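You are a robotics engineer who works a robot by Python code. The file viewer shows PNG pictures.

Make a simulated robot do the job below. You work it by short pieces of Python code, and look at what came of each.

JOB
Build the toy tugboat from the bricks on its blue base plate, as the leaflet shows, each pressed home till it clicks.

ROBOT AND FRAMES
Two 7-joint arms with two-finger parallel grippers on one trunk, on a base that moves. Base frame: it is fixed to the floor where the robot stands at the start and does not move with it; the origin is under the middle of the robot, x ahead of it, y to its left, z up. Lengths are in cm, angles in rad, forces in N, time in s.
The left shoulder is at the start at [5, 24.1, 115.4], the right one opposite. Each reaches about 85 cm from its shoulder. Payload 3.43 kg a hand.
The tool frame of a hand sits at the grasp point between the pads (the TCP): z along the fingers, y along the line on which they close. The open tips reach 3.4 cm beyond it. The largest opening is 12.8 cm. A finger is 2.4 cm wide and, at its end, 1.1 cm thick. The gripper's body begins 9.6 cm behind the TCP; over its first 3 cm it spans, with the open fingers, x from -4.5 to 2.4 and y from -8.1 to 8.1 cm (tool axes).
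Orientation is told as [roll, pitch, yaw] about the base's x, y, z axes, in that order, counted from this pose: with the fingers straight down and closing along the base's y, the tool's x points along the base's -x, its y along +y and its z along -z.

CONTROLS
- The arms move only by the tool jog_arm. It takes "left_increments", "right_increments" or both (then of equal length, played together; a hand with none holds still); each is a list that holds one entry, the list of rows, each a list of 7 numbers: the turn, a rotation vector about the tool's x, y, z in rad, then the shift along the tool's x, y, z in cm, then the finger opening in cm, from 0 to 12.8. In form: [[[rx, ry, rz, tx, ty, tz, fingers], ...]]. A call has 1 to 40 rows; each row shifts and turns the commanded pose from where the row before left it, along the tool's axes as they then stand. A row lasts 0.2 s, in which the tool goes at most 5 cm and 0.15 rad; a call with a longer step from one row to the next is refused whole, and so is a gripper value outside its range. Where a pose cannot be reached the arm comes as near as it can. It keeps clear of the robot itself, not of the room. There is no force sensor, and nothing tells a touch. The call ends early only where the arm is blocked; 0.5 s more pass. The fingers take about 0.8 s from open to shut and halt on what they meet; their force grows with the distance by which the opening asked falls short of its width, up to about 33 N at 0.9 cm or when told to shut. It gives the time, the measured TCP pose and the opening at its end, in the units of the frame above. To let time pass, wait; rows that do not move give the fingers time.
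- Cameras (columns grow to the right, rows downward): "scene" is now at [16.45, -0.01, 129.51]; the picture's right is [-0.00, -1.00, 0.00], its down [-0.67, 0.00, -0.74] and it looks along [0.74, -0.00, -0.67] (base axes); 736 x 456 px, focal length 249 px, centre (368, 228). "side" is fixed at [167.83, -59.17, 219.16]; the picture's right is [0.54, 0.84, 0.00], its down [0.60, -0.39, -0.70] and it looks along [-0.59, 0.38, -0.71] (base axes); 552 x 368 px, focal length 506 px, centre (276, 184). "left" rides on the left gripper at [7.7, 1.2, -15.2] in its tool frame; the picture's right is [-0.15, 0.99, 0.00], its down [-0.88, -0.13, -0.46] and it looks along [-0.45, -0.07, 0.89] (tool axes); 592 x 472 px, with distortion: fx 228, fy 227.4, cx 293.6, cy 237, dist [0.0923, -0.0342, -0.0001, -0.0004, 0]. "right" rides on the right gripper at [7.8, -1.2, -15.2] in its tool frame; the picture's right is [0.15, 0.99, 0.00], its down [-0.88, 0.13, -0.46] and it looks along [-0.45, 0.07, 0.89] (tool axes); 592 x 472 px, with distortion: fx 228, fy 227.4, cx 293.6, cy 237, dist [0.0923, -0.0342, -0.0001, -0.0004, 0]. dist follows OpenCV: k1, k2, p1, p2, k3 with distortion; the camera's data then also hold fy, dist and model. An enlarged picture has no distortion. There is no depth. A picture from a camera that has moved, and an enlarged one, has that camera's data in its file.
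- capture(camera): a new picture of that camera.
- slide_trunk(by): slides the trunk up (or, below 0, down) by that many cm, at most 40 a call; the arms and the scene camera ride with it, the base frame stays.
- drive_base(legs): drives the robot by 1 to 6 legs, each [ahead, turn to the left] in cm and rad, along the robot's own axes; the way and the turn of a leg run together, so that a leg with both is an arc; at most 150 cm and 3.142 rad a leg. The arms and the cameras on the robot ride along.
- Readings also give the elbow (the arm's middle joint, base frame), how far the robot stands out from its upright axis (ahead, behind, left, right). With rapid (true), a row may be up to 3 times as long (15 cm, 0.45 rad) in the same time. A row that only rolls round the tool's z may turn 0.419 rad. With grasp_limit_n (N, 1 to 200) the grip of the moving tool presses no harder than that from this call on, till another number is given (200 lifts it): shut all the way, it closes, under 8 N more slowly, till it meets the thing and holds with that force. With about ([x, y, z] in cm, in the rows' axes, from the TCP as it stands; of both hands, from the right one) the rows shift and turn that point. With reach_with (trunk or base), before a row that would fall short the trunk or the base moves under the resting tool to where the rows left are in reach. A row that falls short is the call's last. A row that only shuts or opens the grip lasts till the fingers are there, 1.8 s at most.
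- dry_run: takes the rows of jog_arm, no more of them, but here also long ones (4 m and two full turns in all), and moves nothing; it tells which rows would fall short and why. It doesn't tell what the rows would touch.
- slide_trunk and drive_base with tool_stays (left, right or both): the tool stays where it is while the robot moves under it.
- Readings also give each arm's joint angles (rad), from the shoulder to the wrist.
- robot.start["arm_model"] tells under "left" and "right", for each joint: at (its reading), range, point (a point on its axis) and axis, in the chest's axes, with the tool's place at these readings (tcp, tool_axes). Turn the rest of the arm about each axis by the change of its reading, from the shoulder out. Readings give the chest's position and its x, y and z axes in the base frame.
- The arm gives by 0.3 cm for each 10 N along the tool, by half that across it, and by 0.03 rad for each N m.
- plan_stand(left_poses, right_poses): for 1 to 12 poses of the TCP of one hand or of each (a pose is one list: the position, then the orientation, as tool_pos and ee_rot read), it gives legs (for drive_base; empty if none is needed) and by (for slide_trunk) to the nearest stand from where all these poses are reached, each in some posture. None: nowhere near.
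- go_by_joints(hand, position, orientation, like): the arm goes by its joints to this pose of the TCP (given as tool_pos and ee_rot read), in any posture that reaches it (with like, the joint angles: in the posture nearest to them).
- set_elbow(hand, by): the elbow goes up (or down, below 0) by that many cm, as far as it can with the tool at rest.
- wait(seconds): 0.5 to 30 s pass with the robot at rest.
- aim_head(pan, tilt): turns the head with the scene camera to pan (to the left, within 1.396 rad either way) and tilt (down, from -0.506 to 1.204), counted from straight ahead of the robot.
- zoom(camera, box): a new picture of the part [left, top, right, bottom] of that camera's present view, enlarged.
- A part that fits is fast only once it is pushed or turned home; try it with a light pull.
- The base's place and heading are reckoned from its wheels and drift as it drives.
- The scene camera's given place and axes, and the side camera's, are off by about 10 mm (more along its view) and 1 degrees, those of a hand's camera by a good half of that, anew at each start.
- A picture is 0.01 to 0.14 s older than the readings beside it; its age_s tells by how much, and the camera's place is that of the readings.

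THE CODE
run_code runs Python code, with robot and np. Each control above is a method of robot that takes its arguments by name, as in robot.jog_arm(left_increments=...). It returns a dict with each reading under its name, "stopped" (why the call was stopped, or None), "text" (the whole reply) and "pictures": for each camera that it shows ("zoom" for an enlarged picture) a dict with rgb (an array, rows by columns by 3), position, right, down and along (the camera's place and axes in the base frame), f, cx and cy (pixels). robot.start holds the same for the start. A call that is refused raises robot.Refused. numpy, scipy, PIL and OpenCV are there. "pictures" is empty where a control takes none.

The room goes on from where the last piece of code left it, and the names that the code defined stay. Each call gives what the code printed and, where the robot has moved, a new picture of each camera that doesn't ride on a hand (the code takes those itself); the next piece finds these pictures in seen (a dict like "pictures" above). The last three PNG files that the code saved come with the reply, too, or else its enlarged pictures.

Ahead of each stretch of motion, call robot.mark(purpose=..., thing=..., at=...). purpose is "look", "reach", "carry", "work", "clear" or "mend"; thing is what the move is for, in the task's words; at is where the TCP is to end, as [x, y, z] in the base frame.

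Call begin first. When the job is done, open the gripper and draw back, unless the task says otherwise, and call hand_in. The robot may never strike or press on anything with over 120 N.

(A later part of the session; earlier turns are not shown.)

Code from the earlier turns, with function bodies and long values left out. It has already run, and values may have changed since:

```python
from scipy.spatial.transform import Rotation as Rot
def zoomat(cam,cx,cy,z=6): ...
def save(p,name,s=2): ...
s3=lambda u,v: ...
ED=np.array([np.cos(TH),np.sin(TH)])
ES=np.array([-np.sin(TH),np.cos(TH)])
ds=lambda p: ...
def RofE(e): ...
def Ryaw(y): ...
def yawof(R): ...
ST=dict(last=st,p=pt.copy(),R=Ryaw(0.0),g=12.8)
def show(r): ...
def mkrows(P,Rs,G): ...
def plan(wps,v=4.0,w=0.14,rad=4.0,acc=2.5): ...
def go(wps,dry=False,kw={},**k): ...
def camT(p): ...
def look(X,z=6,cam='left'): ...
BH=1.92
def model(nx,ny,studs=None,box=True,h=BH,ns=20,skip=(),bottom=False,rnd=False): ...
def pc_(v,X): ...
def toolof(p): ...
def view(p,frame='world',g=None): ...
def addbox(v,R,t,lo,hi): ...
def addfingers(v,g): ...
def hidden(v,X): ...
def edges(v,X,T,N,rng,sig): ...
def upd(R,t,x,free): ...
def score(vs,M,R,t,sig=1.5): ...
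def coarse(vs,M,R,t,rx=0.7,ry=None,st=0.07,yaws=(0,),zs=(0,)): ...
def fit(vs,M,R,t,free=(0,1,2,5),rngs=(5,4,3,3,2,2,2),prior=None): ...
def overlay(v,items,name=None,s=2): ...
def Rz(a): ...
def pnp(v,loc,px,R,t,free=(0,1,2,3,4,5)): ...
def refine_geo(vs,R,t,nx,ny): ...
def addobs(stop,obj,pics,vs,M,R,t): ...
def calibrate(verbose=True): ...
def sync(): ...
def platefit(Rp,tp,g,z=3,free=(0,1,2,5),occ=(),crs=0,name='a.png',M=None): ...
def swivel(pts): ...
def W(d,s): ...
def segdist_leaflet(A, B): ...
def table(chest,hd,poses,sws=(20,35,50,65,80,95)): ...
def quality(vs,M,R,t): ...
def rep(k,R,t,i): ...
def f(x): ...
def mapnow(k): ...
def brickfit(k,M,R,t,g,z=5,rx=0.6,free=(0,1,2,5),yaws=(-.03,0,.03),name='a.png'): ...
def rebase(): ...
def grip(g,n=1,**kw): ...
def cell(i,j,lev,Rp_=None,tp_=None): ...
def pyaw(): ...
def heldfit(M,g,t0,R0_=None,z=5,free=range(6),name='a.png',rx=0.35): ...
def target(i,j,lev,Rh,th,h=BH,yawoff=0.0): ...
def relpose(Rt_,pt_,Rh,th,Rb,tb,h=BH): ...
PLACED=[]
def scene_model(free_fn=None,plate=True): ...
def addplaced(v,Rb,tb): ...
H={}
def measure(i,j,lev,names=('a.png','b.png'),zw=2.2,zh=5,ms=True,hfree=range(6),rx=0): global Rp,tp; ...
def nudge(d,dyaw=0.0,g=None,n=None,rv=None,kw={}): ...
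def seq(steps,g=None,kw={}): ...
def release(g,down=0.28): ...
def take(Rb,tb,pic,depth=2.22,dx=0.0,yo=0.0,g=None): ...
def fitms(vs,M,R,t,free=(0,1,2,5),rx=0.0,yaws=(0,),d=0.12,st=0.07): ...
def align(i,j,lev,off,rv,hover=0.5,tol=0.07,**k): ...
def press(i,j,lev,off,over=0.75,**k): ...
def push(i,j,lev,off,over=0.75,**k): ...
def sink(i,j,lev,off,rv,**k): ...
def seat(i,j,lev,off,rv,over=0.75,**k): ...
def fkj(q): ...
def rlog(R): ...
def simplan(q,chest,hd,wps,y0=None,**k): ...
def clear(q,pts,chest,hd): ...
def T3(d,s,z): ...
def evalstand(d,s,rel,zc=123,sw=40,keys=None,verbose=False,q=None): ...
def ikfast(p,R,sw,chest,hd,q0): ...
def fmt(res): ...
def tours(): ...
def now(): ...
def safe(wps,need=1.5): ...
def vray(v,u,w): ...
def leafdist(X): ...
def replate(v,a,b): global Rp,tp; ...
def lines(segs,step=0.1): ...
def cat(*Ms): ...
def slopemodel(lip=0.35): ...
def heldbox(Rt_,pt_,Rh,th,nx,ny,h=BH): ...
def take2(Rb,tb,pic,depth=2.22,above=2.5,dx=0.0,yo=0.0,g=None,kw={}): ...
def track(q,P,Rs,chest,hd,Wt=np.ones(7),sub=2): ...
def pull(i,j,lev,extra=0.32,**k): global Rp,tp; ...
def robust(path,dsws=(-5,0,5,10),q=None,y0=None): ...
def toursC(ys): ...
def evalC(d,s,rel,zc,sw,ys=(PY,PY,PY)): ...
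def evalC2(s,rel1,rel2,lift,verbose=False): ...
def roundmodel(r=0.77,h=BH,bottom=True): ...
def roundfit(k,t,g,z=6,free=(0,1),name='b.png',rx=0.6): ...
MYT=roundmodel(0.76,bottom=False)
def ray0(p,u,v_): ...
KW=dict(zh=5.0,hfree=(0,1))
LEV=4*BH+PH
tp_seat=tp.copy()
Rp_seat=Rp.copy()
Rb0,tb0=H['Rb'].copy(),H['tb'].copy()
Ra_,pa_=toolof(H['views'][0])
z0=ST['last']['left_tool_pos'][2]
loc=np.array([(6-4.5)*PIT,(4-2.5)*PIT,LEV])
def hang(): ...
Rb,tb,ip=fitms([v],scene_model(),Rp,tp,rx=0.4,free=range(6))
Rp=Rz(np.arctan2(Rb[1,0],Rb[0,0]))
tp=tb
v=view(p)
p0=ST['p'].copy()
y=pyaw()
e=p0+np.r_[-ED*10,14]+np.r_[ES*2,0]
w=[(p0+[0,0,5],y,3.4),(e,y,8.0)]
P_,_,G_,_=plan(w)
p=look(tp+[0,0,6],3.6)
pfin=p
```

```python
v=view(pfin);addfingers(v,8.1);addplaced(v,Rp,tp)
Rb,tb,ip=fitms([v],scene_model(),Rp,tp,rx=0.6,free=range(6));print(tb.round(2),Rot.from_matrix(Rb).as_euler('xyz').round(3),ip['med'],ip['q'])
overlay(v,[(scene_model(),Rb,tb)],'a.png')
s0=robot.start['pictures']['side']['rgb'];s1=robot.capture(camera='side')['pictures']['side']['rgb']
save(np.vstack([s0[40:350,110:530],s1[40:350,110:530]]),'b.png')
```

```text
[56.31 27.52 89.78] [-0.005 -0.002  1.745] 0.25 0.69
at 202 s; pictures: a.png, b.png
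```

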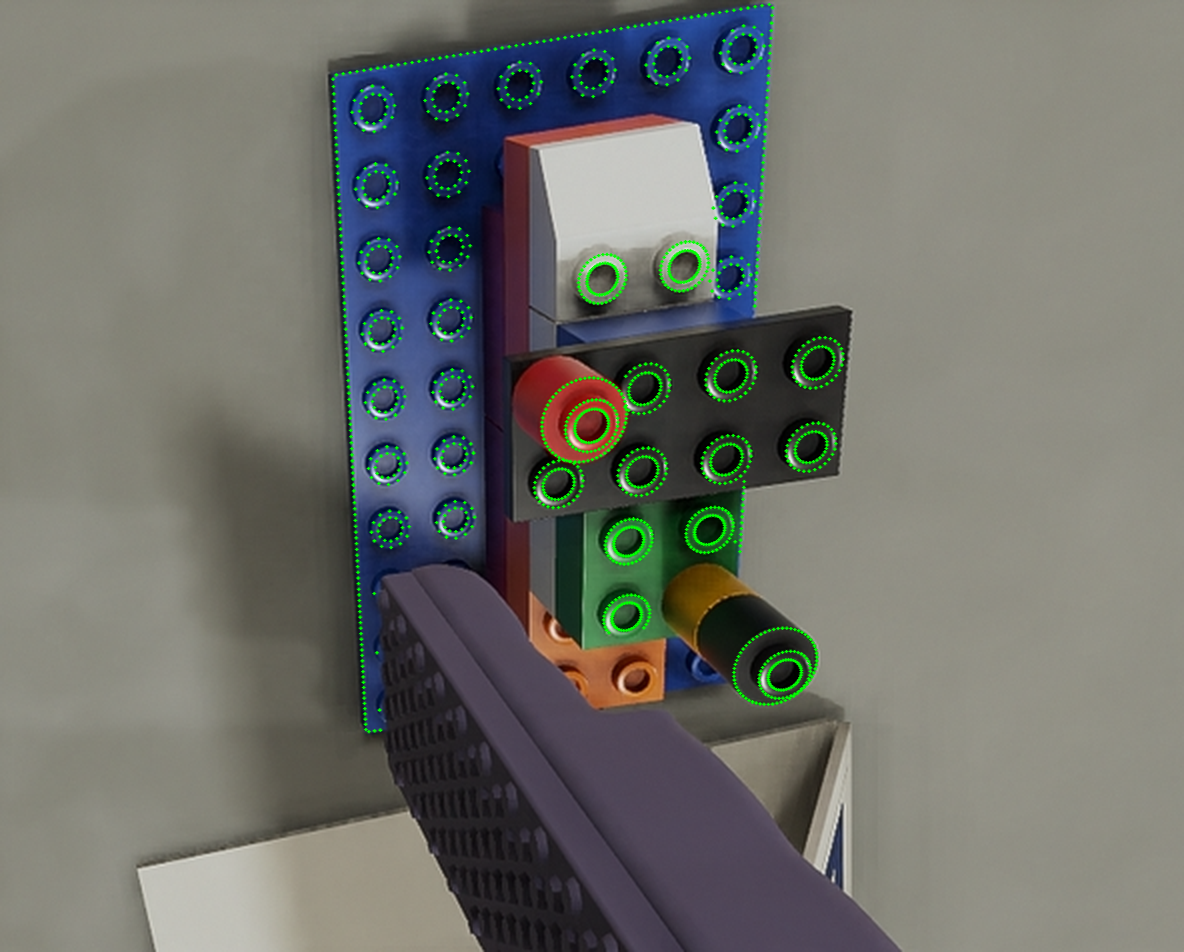

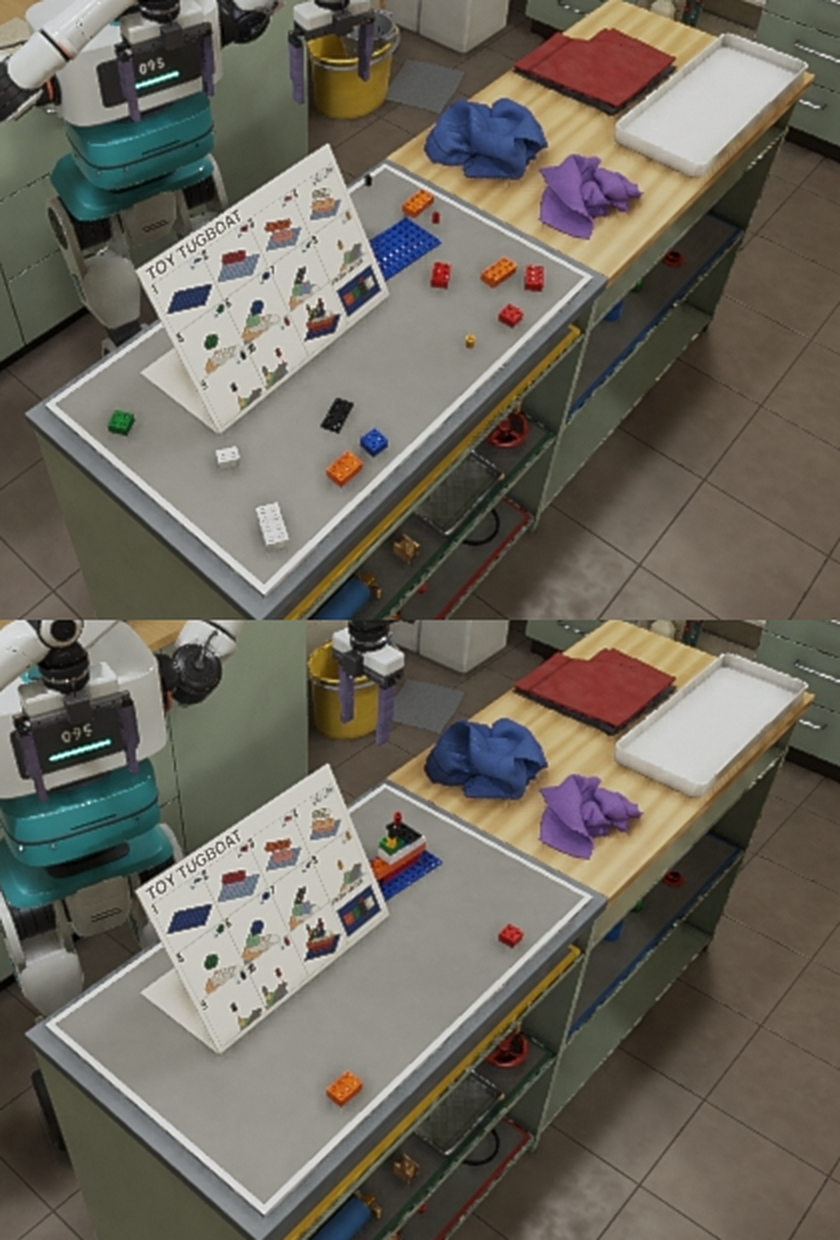

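Request:
hand_in()

```text
Handed in.
```

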